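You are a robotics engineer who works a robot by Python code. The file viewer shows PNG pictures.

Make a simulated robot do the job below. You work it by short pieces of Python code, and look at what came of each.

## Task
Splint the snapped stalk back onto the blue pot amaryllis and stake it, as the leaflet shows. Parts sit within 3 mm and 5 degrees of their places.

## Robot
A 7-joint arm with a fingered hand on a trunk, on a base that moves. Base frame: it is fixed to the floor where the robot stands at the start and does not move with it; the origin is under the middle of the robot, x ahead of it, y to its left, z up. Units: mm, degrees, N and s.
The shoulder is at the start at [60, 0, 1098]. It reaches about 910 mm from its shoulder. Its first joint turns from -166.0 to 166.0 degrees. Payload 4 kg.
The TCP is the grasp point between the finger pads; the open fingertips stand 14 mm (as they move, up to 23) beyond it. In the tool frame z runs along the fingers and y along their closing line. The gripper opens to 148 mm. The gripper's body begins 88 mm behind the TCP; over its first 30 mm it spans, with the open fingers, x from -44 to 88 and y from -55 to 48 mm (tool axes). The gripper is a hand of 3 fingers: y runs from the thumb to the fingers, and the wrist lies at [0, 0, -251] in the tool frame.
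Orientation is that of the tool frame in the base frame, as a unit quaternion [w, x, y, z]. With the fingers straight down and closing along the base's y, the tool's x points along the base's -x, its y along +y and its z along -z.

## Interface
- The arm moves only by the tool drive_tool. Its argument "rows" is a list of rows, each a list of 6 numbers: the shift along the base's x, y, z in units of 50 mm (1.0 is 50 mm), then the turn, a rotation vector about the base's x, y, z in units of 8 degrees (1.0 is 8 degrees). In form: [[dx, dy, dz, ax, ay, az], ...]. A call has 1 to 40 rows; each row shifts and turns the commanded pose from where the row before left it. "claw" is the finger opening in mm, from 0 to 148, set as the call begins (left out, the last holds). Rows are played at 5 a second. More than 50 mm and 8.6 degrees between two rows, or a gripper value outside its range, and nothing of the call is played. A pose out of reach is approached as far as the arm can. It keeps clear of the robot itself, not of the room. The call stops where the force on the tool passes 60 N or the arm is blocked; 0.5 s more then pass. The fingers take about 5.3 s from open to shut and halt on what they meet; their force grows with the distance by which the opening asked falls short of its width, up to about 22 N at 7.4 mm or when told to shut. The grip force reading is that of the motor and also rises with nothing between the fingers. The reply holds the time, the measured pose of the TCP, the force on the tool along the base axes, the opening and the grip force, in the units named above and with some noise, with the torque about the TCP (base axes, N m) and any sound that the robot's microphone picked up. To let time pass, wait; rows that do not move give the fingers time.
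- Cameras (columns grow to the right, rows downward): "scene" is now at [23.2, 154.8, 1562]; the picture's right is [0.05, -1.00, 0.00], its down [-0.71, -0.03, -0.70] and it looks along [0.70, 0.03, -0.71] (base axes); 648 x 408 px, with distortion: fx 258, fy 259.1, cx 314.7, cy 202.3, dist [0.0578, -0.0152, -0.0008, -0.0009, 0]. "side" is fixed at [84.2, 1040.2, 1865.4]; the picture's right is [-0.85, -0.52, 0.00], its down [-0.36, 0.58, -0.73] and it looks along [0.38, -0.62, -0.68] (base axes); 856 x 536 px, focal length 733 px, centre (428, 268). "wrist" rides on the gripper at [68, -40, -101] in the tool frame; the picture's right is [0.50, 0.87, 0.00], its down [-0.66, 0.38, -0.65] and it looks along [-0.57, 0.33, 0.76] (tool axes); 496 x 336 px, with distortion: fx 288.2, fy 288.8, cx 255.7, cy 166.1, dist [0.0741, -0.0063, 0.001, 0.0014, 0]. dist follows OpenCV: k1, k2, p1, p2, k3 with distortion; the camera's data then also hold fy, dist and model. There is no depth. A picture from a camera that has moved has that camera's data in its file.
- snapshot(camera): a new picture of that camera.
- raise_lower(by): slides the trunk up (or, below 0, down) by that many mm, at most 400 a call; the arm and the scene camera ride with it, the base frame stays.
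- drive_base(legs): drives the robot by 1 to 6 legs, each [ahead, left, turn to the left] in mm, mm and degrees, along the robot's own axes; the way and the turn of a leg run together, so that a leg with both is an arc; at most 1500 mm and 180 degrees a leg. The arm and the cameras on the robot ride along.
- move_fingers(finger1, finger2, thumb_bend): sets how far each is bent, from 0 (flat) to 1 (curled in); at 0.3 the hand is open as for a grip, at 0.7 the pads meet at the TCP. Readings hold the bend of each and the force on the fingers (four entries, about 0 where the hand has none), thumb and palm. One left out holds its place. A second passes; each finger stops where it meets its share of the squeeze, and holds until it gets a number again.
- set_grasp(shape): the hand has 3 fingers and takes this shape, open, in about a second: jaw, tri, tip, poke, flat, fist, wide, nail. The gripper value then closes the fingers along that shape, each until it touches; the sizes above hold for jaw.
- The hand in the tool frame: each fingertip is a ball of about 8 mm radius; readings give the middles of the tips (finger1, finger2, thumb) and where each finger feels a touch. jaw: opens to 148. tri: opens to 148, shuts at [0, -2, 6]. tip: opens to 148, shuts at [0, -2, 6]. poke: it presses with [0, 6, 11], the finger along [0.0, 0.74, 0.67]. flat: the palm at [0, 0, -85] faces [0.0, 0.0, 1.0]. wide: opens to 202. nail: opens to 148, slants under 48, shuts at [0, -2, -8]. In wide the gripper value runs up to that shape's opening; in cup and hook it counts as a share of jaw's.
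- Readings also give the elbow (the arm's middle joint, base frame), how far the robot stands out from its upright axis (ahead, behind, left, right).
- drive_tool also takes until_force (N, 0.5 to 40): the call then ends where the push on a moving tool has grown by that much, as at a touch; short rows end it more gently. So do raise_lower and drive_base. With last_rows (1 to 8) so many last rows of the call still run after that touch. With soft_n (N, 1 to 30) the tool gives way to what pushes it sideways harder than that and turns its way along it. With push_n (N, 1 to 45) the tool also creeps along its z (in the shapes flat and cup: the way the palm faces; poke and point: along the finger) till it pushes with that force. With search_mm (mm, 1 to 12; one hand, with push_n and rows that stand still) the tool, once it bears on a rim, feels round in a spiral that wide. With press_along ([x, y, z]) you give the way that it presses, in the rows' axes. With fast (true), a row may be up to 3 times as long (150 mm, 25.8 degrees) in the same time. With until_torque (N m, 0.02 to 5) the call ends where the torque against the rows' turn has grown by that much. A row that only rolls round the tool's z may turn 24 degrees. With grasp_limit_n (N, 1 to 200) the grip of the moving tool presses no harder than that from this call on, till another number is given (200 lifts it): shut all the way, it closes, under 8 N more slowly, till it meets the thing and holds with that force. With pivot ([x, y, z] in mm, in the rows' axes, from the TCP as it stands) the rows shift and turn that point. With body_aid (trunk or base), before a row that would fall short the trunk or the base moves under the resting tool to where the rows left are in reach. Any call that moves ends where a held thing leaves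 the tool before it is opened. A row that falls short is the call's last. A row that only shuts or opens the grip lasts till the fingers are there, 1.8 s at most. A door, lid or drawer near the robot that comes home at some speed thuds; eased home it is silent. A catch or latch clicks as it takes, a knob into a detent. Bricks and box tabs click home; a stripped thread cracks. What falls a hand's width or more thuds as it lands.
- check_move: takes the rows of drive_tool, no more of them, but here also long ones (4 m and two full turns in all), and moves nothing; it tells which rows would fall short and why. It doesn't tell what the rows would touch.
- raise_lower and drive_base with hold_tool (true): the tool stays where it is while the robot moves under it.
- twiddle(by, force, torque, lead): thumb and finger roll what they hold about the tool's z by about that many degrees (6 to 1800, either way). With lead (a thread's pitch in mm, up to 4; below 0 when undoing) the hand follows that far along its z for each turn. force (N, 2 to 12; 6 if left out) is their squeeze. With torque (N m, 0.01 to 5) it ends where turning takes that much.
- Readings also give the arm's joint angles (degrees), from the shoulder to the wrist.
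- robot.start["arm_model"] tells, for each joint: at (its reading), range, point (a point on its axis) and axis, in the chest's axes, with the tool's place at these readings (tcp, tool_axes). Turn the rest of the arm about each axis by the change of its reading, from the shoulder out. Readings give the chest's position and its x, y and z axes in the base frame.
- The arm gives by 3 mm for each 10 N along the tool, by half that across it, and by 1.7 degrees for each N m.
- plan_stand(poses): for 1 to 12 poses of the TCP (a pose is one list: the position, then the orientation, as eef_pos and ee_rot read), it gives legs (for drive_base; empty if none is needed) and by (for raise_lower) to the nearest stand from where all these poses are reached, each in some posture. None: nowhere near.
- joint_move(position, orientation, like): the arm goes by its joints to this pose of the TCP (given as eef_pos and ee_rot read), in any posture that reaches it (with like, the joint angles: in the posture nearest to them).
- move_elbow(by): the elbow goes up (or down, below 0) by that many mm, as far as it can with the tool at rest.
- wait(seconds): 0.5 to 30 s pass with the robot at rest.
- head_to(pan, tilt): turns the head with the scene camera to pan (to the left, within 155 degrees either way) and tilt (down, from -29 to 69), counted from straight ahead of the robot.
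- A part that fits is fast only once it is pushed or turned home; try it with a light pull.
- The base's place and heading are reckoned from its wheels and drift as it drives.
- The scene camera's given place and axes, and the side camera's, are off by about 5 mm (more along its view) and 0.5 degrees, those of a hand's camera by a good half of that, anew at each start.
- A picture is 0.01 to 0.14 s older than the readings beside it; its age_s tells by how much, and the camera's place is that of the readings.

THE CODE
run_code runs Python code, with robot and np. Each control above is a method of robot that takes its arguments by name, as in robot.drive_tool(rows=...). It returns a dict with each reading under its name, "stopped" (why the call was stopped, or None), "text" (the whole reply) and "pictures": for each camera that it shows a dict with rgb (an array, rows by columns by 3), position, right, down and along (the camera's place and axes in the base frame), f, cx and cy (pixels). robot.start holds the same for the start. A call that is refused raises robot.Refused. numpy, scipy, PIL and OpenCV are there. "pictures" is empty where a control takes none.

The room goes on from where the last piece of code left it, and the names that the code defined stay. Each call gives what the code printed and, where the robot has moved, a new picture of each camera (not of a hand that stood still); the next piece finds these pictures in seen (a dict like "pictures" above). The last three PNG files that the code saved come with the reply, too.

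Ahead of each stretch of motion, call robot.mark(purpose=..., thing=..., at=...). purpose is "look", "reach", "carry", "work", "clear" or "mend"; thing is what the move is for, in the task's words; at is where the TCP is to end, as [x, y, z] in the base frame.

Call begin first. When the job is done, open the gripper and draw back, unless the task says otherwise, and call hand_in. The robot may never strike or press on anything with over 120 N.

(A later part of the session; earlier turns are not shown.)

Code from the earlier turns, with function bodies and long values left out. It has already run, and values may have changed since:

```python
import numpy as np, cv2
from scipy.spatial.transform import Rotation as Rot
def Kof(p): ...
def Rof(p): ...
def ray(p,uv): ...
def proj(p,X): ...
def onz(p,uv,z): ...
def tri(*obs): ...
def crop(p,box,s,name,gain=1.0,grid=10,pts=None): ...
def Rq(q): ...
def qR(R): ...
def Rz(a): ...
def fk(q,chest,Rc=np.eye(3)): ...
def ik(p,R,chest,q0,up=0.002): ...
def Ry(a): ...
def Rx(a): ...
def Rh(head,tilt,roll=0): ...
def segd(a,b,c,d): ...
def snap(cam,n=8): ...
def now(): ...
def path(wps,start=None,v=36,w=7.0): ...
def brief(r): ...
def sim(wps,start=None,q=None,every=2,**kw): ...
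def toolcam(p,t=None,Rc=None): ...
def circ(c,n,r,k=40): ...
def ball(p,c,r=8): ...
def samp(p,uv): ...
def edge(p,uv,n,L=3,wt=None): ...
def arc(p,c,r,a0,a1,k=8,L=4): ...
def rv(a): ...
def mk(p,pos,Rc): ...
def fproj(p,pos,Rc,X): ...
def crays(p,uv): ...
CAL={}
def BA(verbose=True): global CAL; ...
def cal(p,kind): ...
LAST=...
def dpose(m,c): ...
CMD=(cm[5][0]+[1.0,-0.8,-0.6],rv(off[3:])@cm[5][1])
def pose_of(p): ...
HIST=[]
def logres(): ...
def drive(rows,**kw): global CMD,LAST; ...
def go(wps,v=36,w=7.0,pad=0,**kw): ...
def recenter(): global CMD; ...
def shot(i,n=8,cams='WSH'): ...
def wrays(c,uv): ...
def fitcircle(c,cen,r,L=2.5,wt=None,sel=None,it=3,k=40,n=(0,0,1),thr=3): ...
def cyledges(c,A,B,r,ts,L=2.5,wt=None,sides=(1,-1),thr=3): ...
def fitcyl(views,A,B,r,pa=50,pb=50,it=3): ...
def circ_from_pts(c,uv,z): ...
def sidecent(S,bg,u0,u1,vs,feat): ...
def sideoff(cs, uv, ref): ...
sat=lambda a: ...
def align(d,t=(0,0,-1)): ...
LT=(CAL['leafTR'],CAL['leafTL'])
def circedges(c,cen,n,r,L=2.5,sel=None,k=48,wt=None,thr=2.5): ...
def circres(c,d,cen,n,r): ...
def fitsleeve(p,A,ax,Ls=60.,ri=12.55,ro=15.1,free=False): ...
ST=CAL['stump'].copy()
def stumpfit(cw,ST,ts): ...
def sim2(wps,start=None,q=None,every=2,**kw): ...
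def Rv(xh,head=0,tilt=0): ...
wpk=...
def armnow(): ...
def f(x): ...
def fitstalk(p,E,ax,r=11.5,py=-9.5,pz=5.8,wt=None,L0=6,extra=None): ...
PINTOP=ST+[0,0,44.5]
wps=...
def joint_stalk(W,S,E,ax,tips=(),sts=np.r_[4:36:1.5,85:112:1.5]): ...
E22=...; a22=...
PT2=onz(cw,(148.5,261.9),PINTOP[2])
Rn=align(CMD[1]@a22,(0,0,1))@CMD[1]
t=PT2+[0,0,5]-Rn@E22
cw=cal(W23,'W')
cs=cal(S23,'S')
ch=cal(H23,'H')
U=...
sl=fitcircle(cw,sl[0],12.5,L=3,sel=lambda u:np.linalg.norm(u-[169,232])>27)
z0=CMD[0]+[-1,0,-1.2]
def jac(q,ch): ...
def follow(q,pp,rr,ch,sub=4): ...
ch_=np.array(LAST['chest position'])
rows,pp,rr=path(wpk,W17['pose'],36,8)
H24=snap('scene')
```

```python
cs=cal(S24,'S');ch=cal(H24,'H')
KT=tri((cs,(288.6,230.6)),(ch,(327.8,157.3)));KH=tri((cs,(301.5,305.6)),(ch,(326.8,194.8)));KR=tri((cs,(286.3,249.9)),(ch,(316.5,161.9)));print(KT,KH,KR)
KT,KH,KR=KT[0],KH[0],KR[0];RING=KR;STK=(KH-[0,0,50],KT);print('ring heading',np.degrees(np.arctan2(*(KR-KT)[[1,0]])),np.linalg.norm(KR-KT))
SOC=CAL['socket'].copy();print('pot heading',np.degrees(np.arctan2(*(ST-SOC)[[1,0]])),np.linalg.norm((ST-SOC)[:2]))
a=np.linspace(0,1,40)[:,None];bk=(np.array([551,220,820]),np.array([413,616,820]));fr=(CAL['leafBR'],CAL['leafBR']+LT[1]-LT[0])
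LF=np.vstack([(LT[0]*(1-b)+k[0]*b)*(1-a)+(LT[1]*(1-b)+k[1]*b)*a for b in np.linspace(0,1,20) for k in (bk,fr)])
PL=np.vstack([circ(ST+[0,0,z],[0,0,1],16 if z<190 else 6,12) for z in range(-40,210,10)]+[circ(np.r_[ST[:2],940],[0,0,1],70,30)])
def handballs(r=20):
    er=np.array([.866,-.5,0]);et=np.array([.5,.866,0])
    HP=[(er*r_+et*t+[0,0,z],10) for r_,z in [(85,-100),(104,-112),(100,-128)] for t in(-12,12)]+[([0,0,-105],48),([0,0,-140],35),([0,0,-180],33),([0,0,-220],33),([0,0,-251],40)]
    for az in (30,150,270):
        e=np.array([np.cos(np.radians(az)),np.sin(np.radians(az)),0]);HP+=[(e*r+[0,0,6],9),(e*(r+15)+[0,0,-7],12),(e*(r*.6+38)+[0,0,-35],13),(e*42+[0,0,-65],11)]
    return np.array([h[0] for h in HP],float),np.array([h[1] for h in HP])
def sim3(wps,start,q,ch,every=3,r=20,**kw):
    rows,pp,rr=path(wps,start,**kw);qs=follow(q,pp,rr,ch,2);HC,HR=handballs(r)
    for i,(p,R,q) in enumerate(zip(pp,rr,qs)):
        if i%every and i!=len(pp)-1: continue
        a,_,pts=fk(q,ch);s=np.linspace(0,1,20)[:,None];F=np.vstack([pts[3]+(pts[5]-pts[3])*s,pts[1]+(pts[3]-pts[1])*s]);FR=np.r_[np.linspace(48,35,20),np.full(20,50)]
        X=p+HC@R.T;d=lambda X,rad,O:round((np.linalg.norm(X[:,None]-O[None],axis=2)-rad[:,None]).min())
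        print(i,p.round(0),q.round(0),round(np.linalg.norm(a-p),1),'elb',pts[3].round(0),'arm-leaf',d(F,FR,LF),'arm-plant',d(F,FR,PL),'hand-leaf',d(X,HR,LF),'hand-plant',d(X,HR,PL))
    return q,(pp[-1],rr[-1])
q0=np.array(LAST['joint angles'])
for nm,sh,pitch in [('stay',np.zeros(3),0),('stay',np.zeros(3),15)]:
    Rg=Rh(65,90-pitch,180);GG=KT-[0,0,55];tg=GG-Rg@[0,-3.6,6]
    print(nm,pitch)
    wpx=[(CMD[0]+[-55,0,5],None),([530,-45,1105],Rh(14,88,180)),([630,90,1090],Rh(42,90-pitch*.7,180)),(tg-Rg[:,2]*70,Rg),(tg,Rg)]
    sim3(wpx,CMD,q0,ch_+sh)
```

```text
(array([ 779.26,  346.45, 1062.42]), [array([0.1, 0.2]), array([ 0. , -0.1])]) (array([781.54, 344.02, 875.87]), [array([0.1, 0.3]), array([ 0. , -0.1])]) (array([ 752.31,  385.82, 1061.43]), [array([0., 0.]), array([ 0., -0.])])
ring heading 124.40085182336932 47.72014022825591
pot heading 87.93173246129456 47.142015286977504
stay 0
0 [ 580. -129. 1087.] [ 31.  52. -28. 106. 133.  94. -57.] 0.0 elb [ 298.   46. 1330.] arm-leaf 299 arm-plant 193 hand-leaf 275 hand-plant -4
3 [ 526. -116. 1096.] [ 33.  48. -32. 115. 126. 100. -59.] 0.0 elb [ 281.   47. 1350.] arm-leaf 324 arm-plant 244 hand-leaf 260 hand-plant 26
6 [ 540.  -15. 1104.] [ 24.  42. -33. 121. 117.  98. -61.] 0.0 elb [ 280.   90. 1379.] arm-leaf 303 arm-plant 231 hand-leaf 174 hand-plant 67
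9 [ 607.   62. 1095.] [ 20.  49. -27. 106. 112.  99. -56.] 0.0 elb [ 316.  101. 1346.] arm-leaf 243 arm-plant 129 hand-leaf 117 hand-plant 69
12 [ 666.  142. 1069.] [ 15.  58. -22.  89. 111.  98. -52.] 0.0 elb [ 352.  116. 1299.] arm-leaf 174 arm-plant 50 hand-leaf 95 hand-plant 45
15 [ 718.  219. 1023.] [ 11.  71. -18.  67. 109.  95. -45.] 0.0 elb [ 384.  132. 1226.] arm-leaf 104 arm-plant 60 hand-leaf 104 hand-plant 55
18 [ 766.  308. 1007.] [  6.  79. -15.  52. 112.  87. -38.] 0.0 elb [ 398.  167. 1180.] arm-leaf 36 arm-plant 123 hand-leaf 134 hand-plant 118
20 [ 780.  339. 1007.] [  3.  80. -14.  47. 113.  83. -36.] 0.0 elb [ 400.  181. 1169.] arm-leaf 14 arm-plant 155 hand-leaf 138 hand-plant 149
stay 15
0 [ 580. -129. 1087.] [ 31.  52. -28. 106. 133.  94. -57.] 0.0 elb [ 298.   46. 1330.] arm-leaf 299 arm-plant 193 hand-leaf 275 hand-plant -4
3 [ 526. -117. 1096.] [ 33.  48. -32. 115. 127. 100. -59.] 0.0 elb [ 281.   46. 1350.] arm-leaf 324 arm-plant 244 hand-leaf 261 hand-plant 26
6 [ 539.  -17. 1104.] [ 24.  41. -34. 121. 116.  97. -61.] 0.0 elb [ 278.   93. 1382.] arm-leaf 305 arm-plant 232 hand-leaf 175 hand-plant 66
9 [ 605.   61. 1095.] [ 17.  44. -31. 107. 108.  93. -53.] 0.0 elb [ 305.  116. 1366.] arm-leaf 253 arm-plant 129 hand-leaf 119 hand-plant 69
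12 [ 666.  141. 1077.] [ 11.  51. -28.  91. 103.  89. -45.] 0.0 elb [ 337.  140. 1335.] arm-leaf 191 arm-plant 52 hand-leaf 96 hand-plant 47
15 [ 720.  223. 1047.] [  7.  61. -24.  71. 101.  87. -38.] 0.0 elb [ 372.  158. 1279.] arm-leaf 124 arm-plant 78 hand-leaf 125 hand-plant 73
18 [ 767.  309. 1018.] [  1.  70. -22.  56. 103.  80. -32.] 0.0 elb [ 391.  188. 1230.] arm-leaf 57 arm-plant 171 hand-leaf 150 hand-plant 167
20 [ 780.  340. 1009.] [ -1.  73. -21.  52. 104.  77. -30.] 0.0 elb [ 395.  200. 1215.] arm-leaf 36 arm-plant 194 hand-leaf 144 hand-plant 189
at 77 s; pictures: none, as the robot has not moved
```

```python
sh=np.array([40,-150,0.])
Rg=Rh(65,90,180);GG=KT+(KH-KT)*65/186;tg=GG-Rg@[0,-3.6,6]
q1,e1=sim3([(CMD[0]+[-55,0,3],None),([500,60,1120],Rh(20,88,180))],CMD,q0,ch_,r=30)
print('after base')
q2,e2=sim3([([645,105,1085],Rh(44,90,180)),(tg-Rg[:,2]*70,Rg),(tg,Rg)],(e1[0]+sh,e1[1]),q1,ch_+sh)
print('carry')
Rp=Rh(28.5,90,180);tp_=SOC+[0,0,171]-Rp@[0,-3.6,6]
q3,e3=sim3([(tg+[0,0,70],None),([720,170,1200],Rh(52,90,180)),([625,-60,1285],Rh(36,90,180)),(tp_+[0,0,130],Rp),(tp_-[0,0,50],Rp)],e2,q2,ch_+sh,r=12,every=2)
```

```text
0 [ 580. -129. 1087.] [ 31.  52. -28. 106. 133.  94. -57.] 0.0 elb [ 298.   46. 1330.] arm-leaf 299 arm-plant 193 hand-leaf 269 hand-plant -4
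3 [ 519. -125. 1092.] [ 34.  49. -31. 115. 127. 101. -60.] 0.0 elb [ 281.   39. 1344.] arm-leaf 326 arm-plant 247 hand-leaf 262 hand-plant 35
6 [ 502.  -34. 1107.] [ 27.  41. -34. 128. 119. 102. -66.] 0.0 elb [ 271.   80. 1383.] arm-leaf 319 arm-plant 271 hand-leaf 185 hand-plant 75
9 [ 500.   50. 1119.] [ 19.  33. -35. 136. 115.  99. -69.] 0.0 elb [ 255.  121. 1413.] arm-leaf 291 arm-plant 281 hand-leaf 114 hand-plant 138
10 [ 500.   60. 1120.] [ 18.  32. -34. 137. 115.  98. -69.] 0.0 elb [ 252.  126. 1417.] arm-leaf 286 arm-plant 281 hand-leaf 105 hand-plant 147
after base
0 [ 540.  -90. 1120.] [ 18.  32. -34. 137. 115.  98. -69.] 0.0 elb [ 292.  -24. 1417.] arm-leaf 357 arm-plant 229 hand-leaf 251 hand-plant 16
3 [ 571.  -29. 1115.] [ 13.  34. -30. 135. 117.  97. -70.] 0.0 elb [ 307.   -6. 1411.] arm-leaf 336 arm-plant 186 hand-leaf 196 hand-plant 31
6 [ 620.   60. 1097.] [  6.  39. -23. 127. 120.  94. -69.] 0.0 elb [ 338.   21. 1389.] arm-leaf 267 arm-plant 111 hand-leaf 125 hand-plant 58
9 [ 670.  145. 1066.] [  1.  48. -17. 113. 121.  91. -66.] 0.0 elb [ 376.   46. 1348.] arm-leaf 200 arm-plant 54 hand-leaf 96 hand-plant 49
12 [ 719.  219. 1015.] [ -3.  62. -13.  91. 117.  88. -60.] 0.0 elb [ 417.   65. 1276.] arm-leaf 142 arm-plant 54 hand-leaf 103 hand-plant 49
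15 [767. 307. 997.] [ -8.  70. -10.  72. 119.  79. -52.] 0.0 elb [ 430.   99. 1226.] arm-leaf 81 arm-plant 119 hand-leaf 133 hand-plant 113
17 [781. 339. 997.] [-10.  73.  -9.  66. 120.  75. -50.] 0.0 elb [ 431.  113. 1213.] arm-leaf 61 arm-plant 150 hand-leaf 139 hand-plant 146
carry
0 [781. 339. 997.] [-10.  73.  -9.  66. 120.  75. -50.] 0.0 elb [ 431.  113. 1213.] arm-leaf 61 arm-plant 150 hand-leaf 139 hand-plant 146
2 [ 781.  339. 1033.] [-11.  68. -10.  69. 120.  74. -48.] 0.0 elb [ 425.  113. 1241.] arm-leaf 72 arm-plant 165 hand-leaf 142 hand-plant 159
4 [ 777.  327. 1100.] [-11.  58. -11.  75. 118.  74. -45.] 0.0 elb [ 405.  109. 1293.] arm-leaf 105 arm-plant 167 hand-leaf 147 hand-plant 178
6 [ 758.  275. 1145.] [ -8.  49. -13.  87. 118.  75. -46.] 0.0 elb [ 378.   92. 1344.] arm-leaf 148 arm-plant 129 hand-leaf 155 hand-plant 126
8 [ 737.  216. 1177.] [ -5.  41. -15.  96. 117.  77. -46.] 0.0 elb [ 349.   73. 1381.] arm-leaf 191 arm-plant 77 hand-leaf 156 hand-plant 72
10 [ 715.  156. 1207.] [ -2.  34. -19. 103. 115.  79. -46.] 0.0 elb [ 319.   55. 1409.] arm-leaf 239 arm-plant 33 hand-leaf 177 hand-plant 28
12 [ 691.   97. 1238.] [  2.  28. -22. 108. 112.  81. -43.] 0.0 elb [ 289.   40. 1430.] arm-leaf 292 arm-plant 33 hand-leaf 208 hand-plant 28
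14 [ 665.   36. 1265.] [  6.  23. -26. 110. 109.  83. -40.] 0.0 elb [ 263.   27. 1445.] arm-leaf 345 arm-plant 73 hand-leaf 246 hand-plant 38
16 [ 639.  -27. 1282.] [ 11.  20. -30. 110. 106.  86. -38.] 0.0 elb [ 245.   14. 1452.] arm-leaf 357 arm-plant 128 hand-leaf 290 hand-plant 22
18 [ 612.  -92. 1280.] [ 17.  22. -33. 110. 104.  91. -38.] 0.0 elb [ 244.   -4. 1449.] arm-leaf 357 arm-plant 178 hand-leaf 331 hand-plant 11
20 [ 586. -152. 1255.] [ 23.  26. -35. 109. 104.  96. -40.] 0.0 elb [ 258.  -30. 1436.] arm-leaf 357 arm-plant 222 hand-leaf 364 hand-plant 27
22 [ 579. -171. 1193.] [ 27.  35. -34. 111. 106. 101. -48.] 0.0 elb [ 287.  -57. 1407.] arm-leaf 357 arm-plant 219 hand-leaf 357 hand-plant 14
24 [ 579. -171. 1122.] [ 29.  44. -31. 111. 109. 104. -57.] 0.0 elb [ 319.  -81. 1368.] arm-leaf 355 arm-plant 201 hand-leaf 343 hand-plant 13
26 [ 579. -171. 1063.] [ 30.  53. -29. 109. 111. 106. -63.] 0.0 elb [ 341. -102. 1327.] arm-leaf 346 arm-plant 185 hand-leaf 335 hand-plant 14
27 [ 579. -171. 1051.] [ 31.  54. -29. 109. 111. 106. -64.] 0.0 elb [ 345. -106. 1318.] arm-leaf 344 arm-plant 182 hand-leaf 334 hand-plant 13
at 77 s; pictures: none, as the robot has not moved
```

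```python
Rg=Rh(66,75,180);GG=KT+(KH-KT)*52/186;tg=GG-Rg@[0,-3.6,6]
wpx=[(CMD[0]+[-55,0,4],None),([530,-45,1105],Rh(14,86,180)),([630,95,1090],Rh(40,79,180)),(tg-Rg[:,2]*45,Rg)]
q2,e2=sim3(wpx+[(tg,Rg)],CMD,q0,ch_,r=25,every=2)
print('carry')
Rp=Rh(29.5,75,180);tp_=SOC+[0,0,184]-Rp@[0,-3.6,6]
q3,e3=sim3([(tg+[0,0,70],None),([725,235,1110],Rh(58,75,180)),([630,100,1145],Rh(42,75,180)),([528,-50,1185],Rh(30,75,180)),([532,-155,1195],Rp),(tp_+[0,0,78],Rp),(tp_-[0,0,50],Rp)],e2,q2,ch_,r=12,every=2)
print(robot.check_move(rows=path(wpx+[(tg,Rg)],CMD)[0])['text'])
```

```text
0 [ 580. -129. 1087.] [ 31.  52. -28. 106. 133.  94. -57.] 0.0 elb [ 298.   46. 1330.] arm-leaf 299 arm-plant 193 hand-leaf 272 hand-plant -5
2 [ 546. -129. 1088.] [ 33.  51. -30. 111. 130.  98. -59.] 0.0 elb [ 289.   41. 1337.] arm-leaf 314 arm-plant 222 hand-leaf 268 hand-plant 12
4 [ 527.  -83. 1101.] [ 29.  44. -34. 119. 122.  98. -60.] 0.0 elb [ 277.   67. 1369.] arm-leaf 322 arm-plant 252 hand-leaf 229 hand-plant 29
6 [ 539.  -17. 1104.] [ 23.  40. -35. 121. 115.  95. -60.] 0.0 elb [ 275.   98. 1388.] arm-leaf 307 arm-plant 232 hand-leaf 172 hand-plant 64
8 [ 580.   37. 1099.] [ 18.  41. -33. 114. 111.  92. -56.] 0.0 elb [ 290.  115. 1381.] arm-leaf 273 arm-plant 173 hand-leaf 128 hand-plant 77
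10 [ 625.   88. 1091.] [ 14.  44. -30. 105. 107.  89. -51.] 0.0 elb [ 310.  130. 1366.] arm-leaf 233 arm-plant 108 hand-leaf 99 hand-plant 82
12 [ 663.  143. 1079.] [ 10.  49. -28.  95. 105.  87. -46.] 0.0 elb [ 331.  145. 1345.] arm-leaf 190 arm-plant 66 hand-leaf 90 hand-plant 61
14 [ 701.  197. 1061.] [  7.  56. -25.  81. 102.  87. -41.] 0.0 elb [ 357.  156. 1308.] arm-leaf 147 arm-plant 61 hand-leaf 109 hand-plant 56
16 [ 736.  251. 1040.] [  5.  64. -23.  66. 101.  85. -35.] 0.0 elb [ 379.  167. 1264.] arm-leaf 103 arm-plant 107 hand-leaf 131 hand-plant 102
18 [ 768.  309. 1021.] [  2.  71. -21.  54. 102.  81. -30.] 0.0 elb [ 392.  185. 1226.] arm-leaf 59 arm-plant 170 hand-leaf 156 hand-plant 166
20 [ 781.  339. 1012.] [ -0.  74. -21.  50. 103.  78. -28.] 0.0 elb [ 396.  196. 1210.] arm-leaf 38 arm-plant 195 hand-leaf 149 hand-plant 190
carry
0 [ 781.  339. 1012.] [ -0.  74. -21.  50. 103.  78. -28.] 0.0 elb [ 396.  196. 1210.] arm-leaf 38 arm-plant 195 hand-leaf 149 hand-plant 190
2 [ 781.  339. 1047.] [ -1.  70. -21.  51. 102.  78. -26.] 0.0 elb [ 391.  199. 1232.] arm-leaf 60 arm-plant 201 hand-leaf 153 hand-plant 199
4 [ 767.  313. 1096.] [ -0.  62. -23.  60. 101.  80. -26.] 0.0 elb [ 376.  195. 1279.] arm-leaf 105 arm-plant 175 hand-leaf 161 hand-plant 170
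6 [ 735.  252. 1106.] [  3.  54. -25.  73. 101.  82. -32.] 0.0 elb [ 355.  181. 1317.] arm-leaf 139 arm-plant 113 hand-leaf 134 hand-plant 107
8 [ 698.  194. 1121.] [  5.  47. -28.  85. 101.  84. -36.] 0.0 elb [ 331.  168. 1352.] arm-leaf 179 arm-plant 70 hand-leaf 120 hand-plant 65
10 [ 658.  139. 1135.] [  8.  41. -31.  96. 101.  85. -40.] 0.0 elb [ 303.  158. 1381.] arm-leaf 222 arm-plant 73 hand-leaf 110 hand-plant 68
12 [ 618.   84. 1149.] [ 11.  36. -34. 103.  99.  87. -41.] 0.0 elb [ 279.  145. 1401.] arm-leaf 270 arm-plant 107 hand-leaf 128 hand-plant 79
14 [ 572.   34. 1165.] [ 15.  32. -38. 108.  97.  89. -42.] 0.0 elb [ 255.  133. 1417.] arm-leaf 319 arm-plant 162 hand-leaf 165 hand-plant 69
16 [ 534.  -22. 1180.] [ 21.  31. -42. 107.  95.  93. -41.] 0.0 elb [ 241.  115. 1420.] arm-leaf 348 arm-plant 213 hand-leaf 217 hand-plant 64
18 [ 528.  -90. 1190.] [ 29.  38. -42.  94.  95.  98. -36.] 0.0 elb [ 251.   75. 1396.] arm-leaf 348 arm-plant 236 hand-leaf 284 hand-plant 27
20 [ 535. -158. 1195.] [ 38.  47. -40.  77.  98. 102. -28.] 0.0 elb [ 257.   26. 1357.] arm-leaf 347 arm-plant 248 hand-leaf 350 hand-plant 32
22 [ 579. -171. 1170.] [ 39.  54. -37.  67. 102.  98. -25.] 0.0 elb [ 273.    9. 1322.] arm-leaf 330 arm-plant 211 hand-leaf 354 hand-plant 14
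24 [ 579. -171. 1100.] [ 40.  60. -36.  69. 103.  98. -32.] 0.0 elb [ 285.   -2. 1292.] arm-leaf 315 arm-plant 200 hand-leaf 341 hand-plant 14
26 [ 579. -171. 1066.] [ 40.  63. -35.  69. 104.  97. -35.] 0.0 elb [ 290.   -9. 1274.] arm-leaf 307 arm-plant 198 hand-leaf 337 hand-plant 14
every row is in reach
fingertips at the last pose, as now bent (base frame): [[787.0, 340.0, 1020.0], [788.0, 340.0, 1008.0], [760.0, 354.0, 1010.0]]
at 77 s; pictures: scene, wrist, side
```

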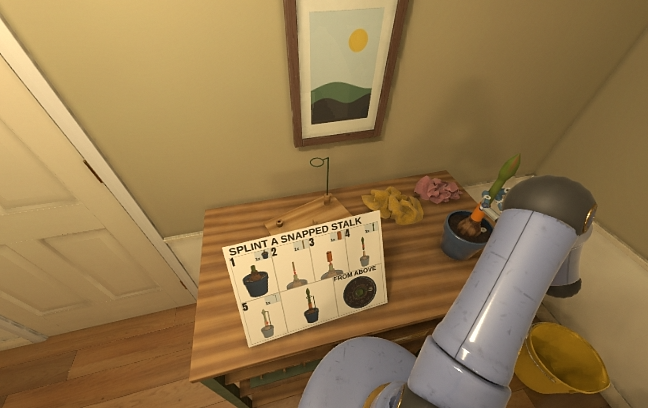

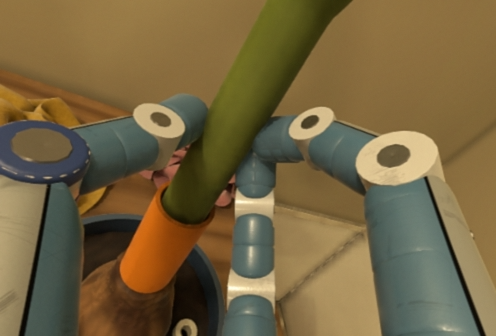

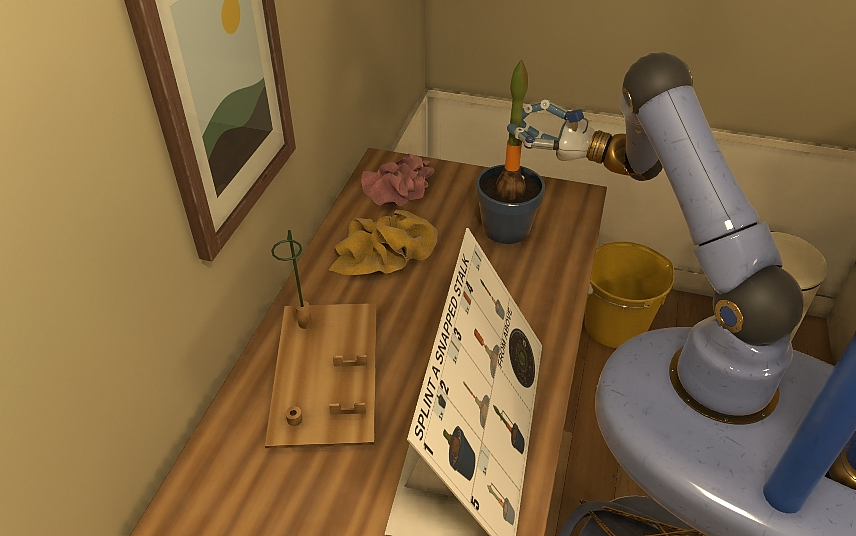

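```python
drive([[0,0,-1/50,0,0,0]]*7,until_force=7)
robot.mark(purpose='clear',thing='snapped stalk',at=(CMD[0]+[-55,0,4]).tolist())
drive([[0]*6]*2,claw=58)
recenter()
shot(25)
cs=cal(S25,'S');ch=cal(H25,'H')
crop(W25,(90,0,380,336),3,'a.png',1.2)
crop(S25,(470,50,560,250),5,'b.png',1.2,pts=proj(cs,[ST+[0,0,z] for z in range(-30,300,10)]))
crop(H25,(440,130,540,265),7,'c.png',1.2,pts=proj(ch,[ST+[0,0,z] for z in range(-30,300,10)]))
```

```text
stop: stopped in row 6: the force on the tool changed by as much as was asked; the commanded pose now lies on the row's line, as far along as the tool got
  clock 78.3;  eef_pos [581.3, -128.7, 1085.6];  contact_force [-0.6, 0.1, 2.6];  ft_torque [0.06, 0.01, 0.03];  grip_width 23.4;  grip_force 13.2;  bend [0.7, 0.71, 0.6];  finger forces [9.1, 13.0, 0.1, 0.0, 17.1, 0.0];  fingertips [[9.9, 4.8, 1.0], [-2.1, 5.7, 5.5], [-0.7, -25.6, 6.7]];  touch [[8.7, 1.0, 1.9], [-0.9, 0.9, 4.8], [0.1, -21.5, 5.6]];  joint angles [31.4, 52.1, -27.5, 106.4, 132.9, 94.3, -57.1];  elbow [298.3, 45.4, 1329.6];  joints allow a turn about the tool's z of [240.0, -140.0];  chest position [3.6, 209.0, 1147.4];  stopped in row 6 the force on the tool changed by as much as was asked; the commanded pose now lies on the row's line, as far along as the tool got;
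planned [ 580.49 -128.79 1079.86]
CMD [ 580.84 -127.91 1086.25] res [-0.46  0.79  0.65  0.06  0.01  0.13] [ 0.46 -0.79 -0.65 -0.06 -0.01 -0.13]
stop: None
  clock 79.9;  eef_pos [580.9, -129.7, 1085.7];  contact_force [0.3, -0.3, 0.6];  mean force [0.12, 0.1, 1.19];  ft_torque [0.0, 0.02, 0.01];  grip_width 56.6;  grip_force 0.0;  bend [0.55, 0.54, 0.55];  finger forces [0.1, 0.0, 0.0, 0.0, 0.0, 0.1];  fingertips [[32.3, 17.9, 6.2], [-30.8, 18.8, 6.2], [0.3, -36.9, 5.7]];  joint angles [31.3, 52.0, -27.9, 106.3, 132.6, 93.9, -57.3];  elbow [296.4, 46.5, 1330.9];  joints allow a turn about the tool's z of [240.0, -140.0];  chest position [3.8, 208.9, 1147.5];
CMD [ 580.84 -127.91 1086.25] res [-0.03 -0.7  -0.48 -0.57  0.42  0.07] [ 0.06 -1.79 -0.55 -0.66  0.53  0.1 ]
recentered by [ 0.01 -0.62 -0.26 -0.31  0.24  0.04] 4
at 80 s; pictures: scene, wrist, side, a.png, b.png, c.png
```

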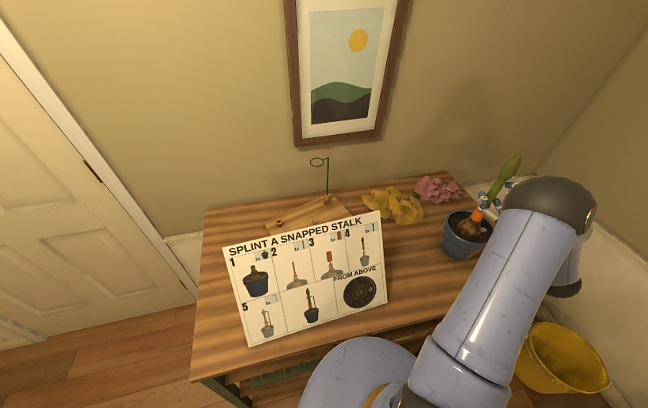

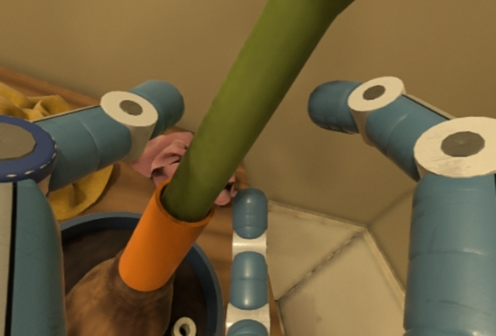

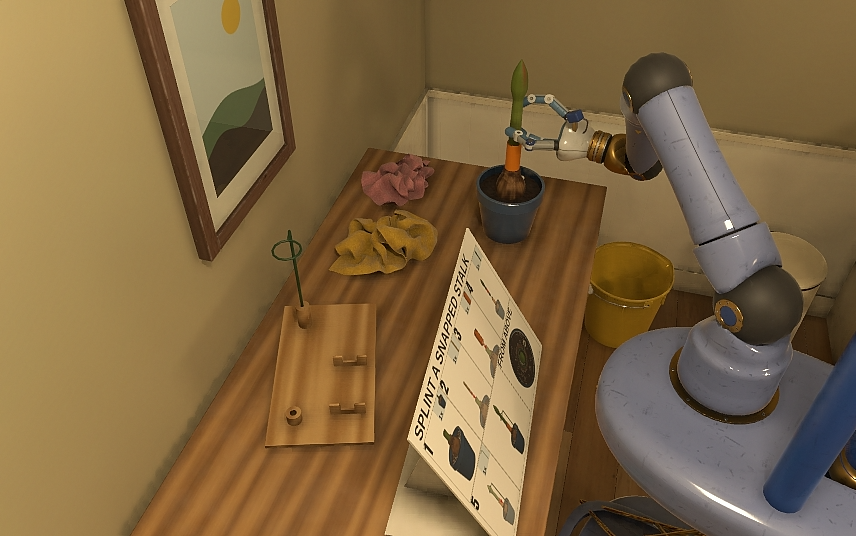

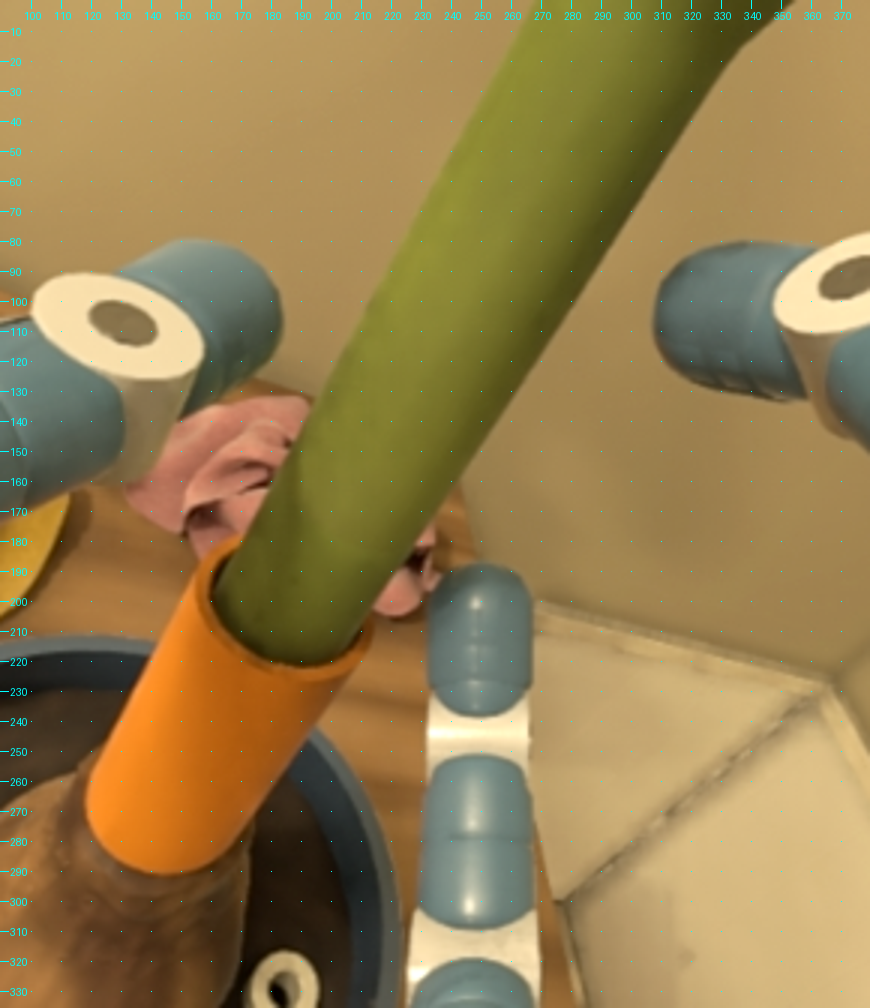

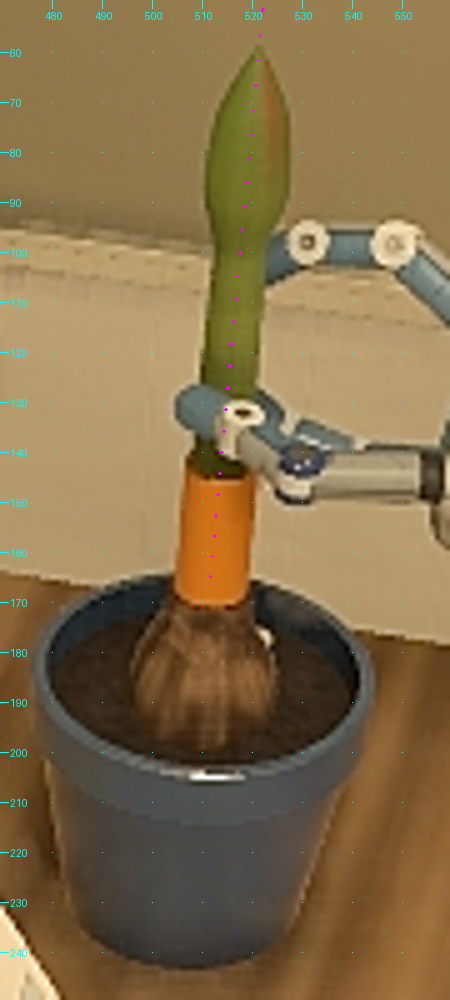

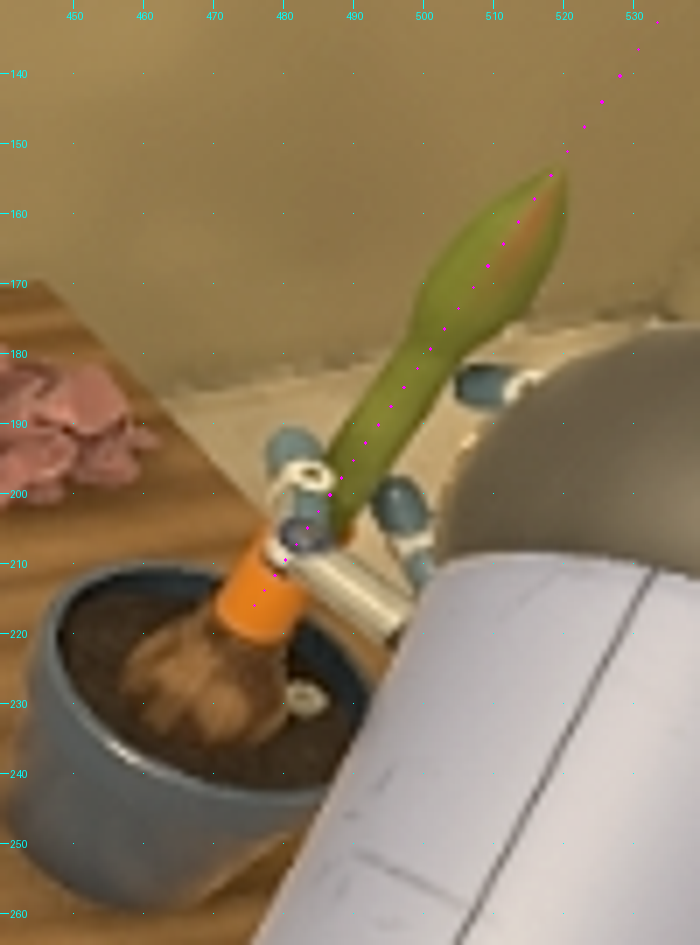

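```python
robot.mark(purpose='reach',thing='ring stake',at=tg.tolist())
wpx=[(CMD[0]+[-32,-2.5,1],None),(CMD[0]+[-60,2,5],None),([528,-45,1105],Rh(14,86,180)),([630,95,1090],Rh(40,79,180)),(tg-Rg[:,2]*45,Rg)]
HIST.clear();go(wpx,pad=2);recenter()
shot(26);pts=armnow();print('forearm',segd(pts[3],pts[5],*LT))
cw=cal(W26,'W');cs=cal(S26,'S');ch=cal(H26,'H')
line=[KT+(KH-KT)*t for t in np.linspace(0,1,20)]
crop(W26,(60,0,420,336),3,'a.png',1.3,grid=20,pts=np.vstack([proj(cw,line),proj(cw,circ(KR,[0,0,1],23))]))
crop(S26,(255,190,375,335),7,'b.png',1.3)
crop(H26,(295,130,375,215),10,'c.png',1.2)
```

```text
stop: None
  clock 83.9;  eef_pos [763.3, 297.7, 1023.2];  contact_force [-0.2, -0.1, 0.8];  mean force [0.32, -0.1, -0.34];  ft_torque [0.01, -0.01, 0.0];  grip_width 56.5;  grip_force 0.0;  bend [0.54, 0.54, 0.55];  finger forces [0.0, 0.0, 0.1, 0.0, 0.0, 0.0];  fingertips [[32.3, 17.9, 6.2], [-31.7, 19.5, 6.9], [0.3, -36.9, 5.7]];  joint angles [3.0, 69.7, -20.0, 55.8, 100.2, 80.9, -31.1];  elbow [390.1, 176.6, 1231.3];  joints allow a turn about the tool's z of [200.0, -140.0];  chest position [3.9, 208.9, 1147.5];
CMD [ 763.15  299.3  1023.47] res [ 0.49 -1.17 -0.35  0.07  0.14 -0.05] [ 0.15 -1.6  -0.27 -0.09  0.06 -0.05]
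recentered by [ 0.32 -1.39 -0.31 -0.01  0.1  -0.05] 2
forearm 107.81125964692318
at 84 s; pictures: scene, wrist, side, a.png, b.png, c.png
```

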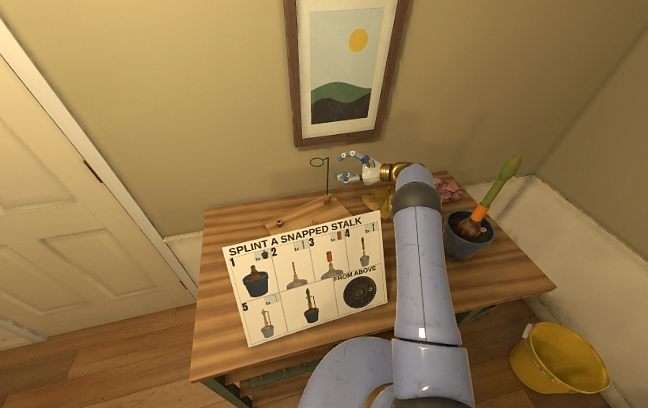

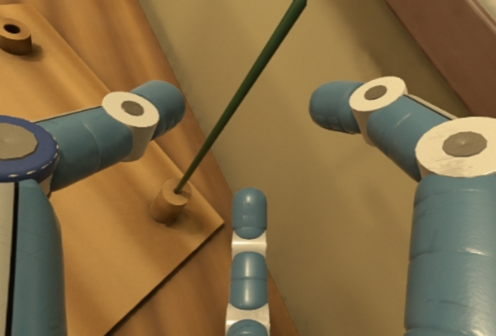

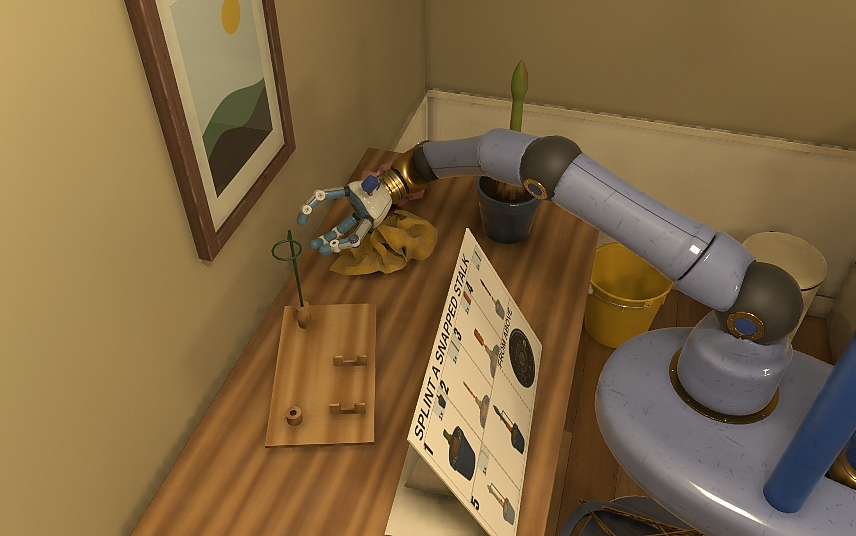

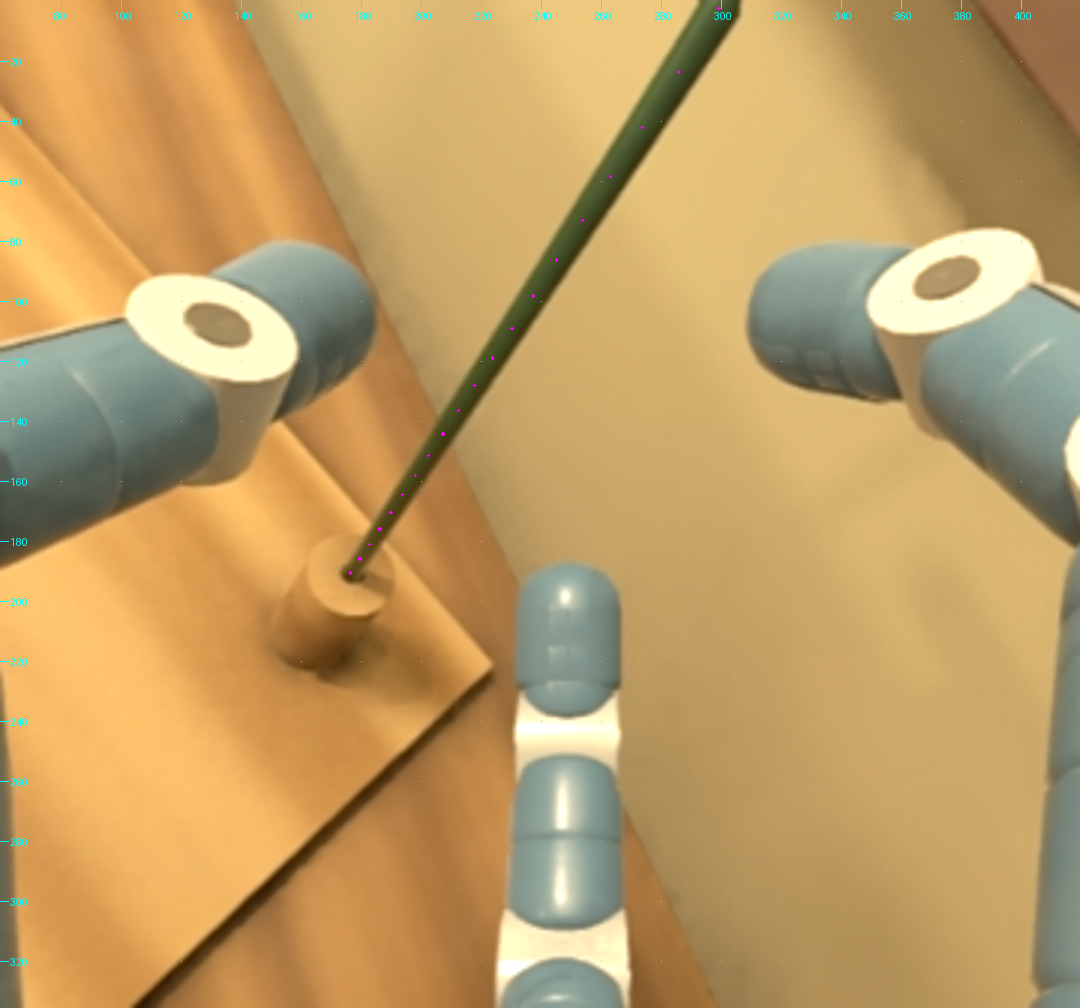

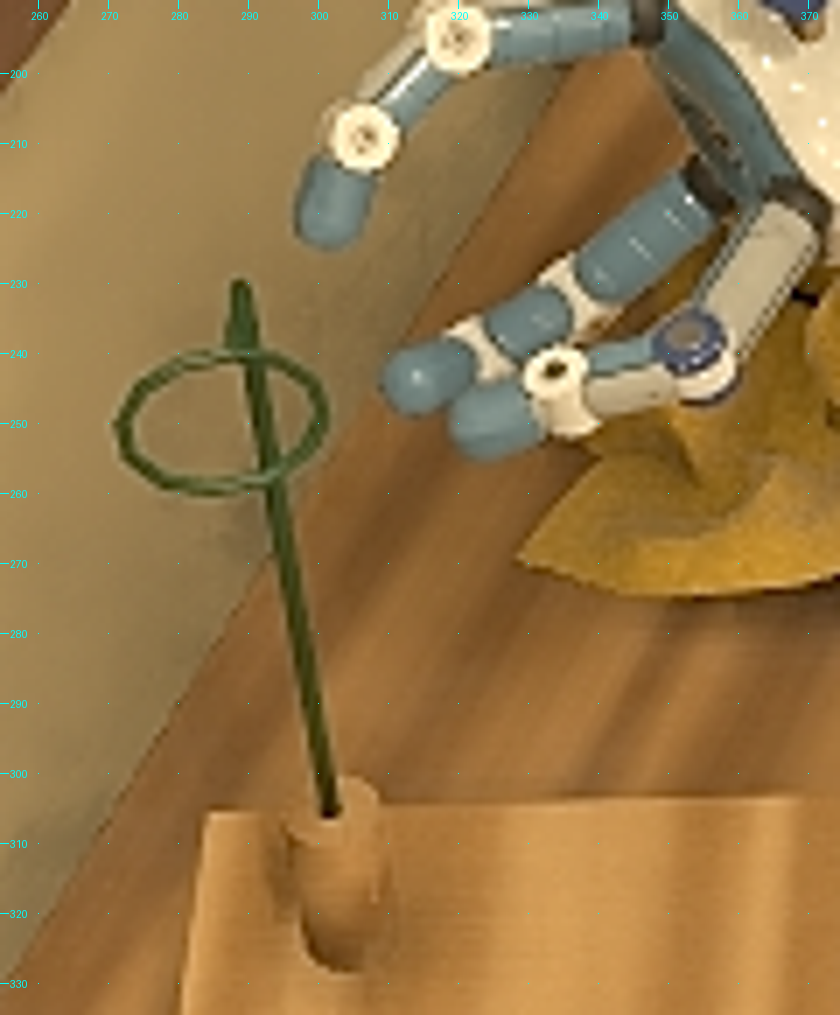

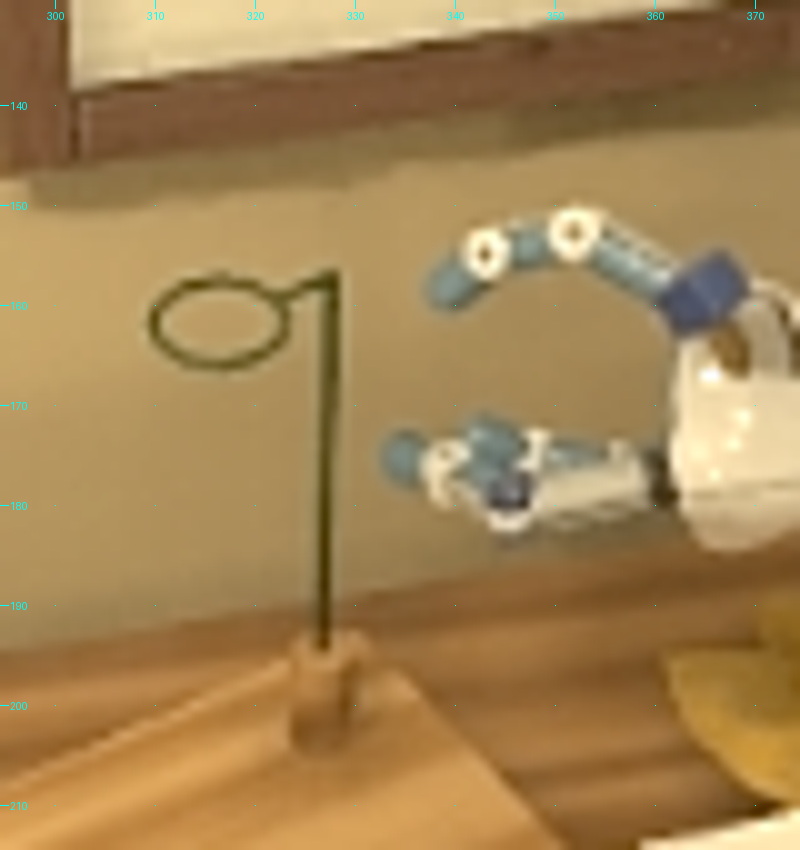

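```python
A,B,rs,uvs=fitcyl([dict(c=cw,ts=np.arange(6,170,4.),L=2.5),dict(c=cs,ts=np.arange(80,175,3.),L=1.6),dict(c=ch,ts=np.arange(15,170,6.),L=1.6)],KT,KH,2.6);print(A,B,rs)
GG=A+(B-A)*52/np.linalg.norm(B-A);up=(A-B)/np.linalg.norm(A-B)
Rg=align([0,0,1],up)@Rh(66,75.5,180);tg=GG-Rg@[0,-3.4,5.4];print(tg,np.degrees(up))
go([(tg,Rg)],v=12,claw=26,pad=2)
shot(27);pts=armnow();print('forearm',segd(pts[3],pts[5],*LT))
cw=cal(W27,'W');cs=cal(S27,'S');ch=cal(H27,'H')
A2,B2,rs2,uvs=fitcyl([dict(c=cw,ts=np.r_[15:40:3.,70:170:4.],L=3),dict(c=cs,ts=np.arange(90,175,3.),L=1.6),dict(c=ch,ts=np.arange(90,170,6.),L=1.6)],A,B,2.6)
G2=A2+(B2-A2)*52/186.5;print('wire in tool',CMD[1].T@(G2-CMD[0]),rs2)
line=[A+(B-A)*t for t in np.linspace(0,1,20)]
crop(W27,(100,0,380,280),4,'a.png',1.3,grid=20,pts=proj(cw,line))
crop(S27,(255,210,355,335),8,'b.png',1.3)
crop(H27,(300,145,360,205),14,'c.png',1.2)
```

```text
[ 779.43  346.55 1062.42] [781.5  343.53 875.87] [2.59 2.57 3.38]
[ 780.97  339.58 1011.9 ] [-0.64  0.93 57.28]
stop: None
  clock 85.6;  eef_pos [782.1, 340.5, 1010.9];  contact_force [-0.3, -0.4, -0.6];  mean force [-0.24, -0.17, -0.12];  ft_torque [0.03, -0.03, -0.02];  grip_width 26.1;  grip_force 0.0;  bend [0.63, 0.63, 0.63];  finger forces [0.0, 0.0, 0.0, 0.0, 0.0, 0.0];  fingertips [[18.4, 11.4, 6.6], [-17.4, 10.3, 4.9], [0.4, -21.3, 5.5]];  joint angles [-0.5, 73.1, -20.6, 50.6, 102.9, 77.1, -29.7];  elbow [394.7, 199.6, 1212.4];  joints allow a turn about the tool's z of [200.0, -140.0];  chest position [3.9, 209.0, 1147.4];
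CMD [ 780.97  339.58 1011.9 ] res [ 0.18  0.35  0.61  0.06  0.01 -0.01] [ 1.13  0.92 -1.   -0.06 -0.07 -0.03]
forearm 79.04364937240777
wire in tool [-0.03 -3.86  5.38] [2.59 2.52 2.98]
at 86 s; pictures: scene, wrist, side, a.png, b.png, c.png
```

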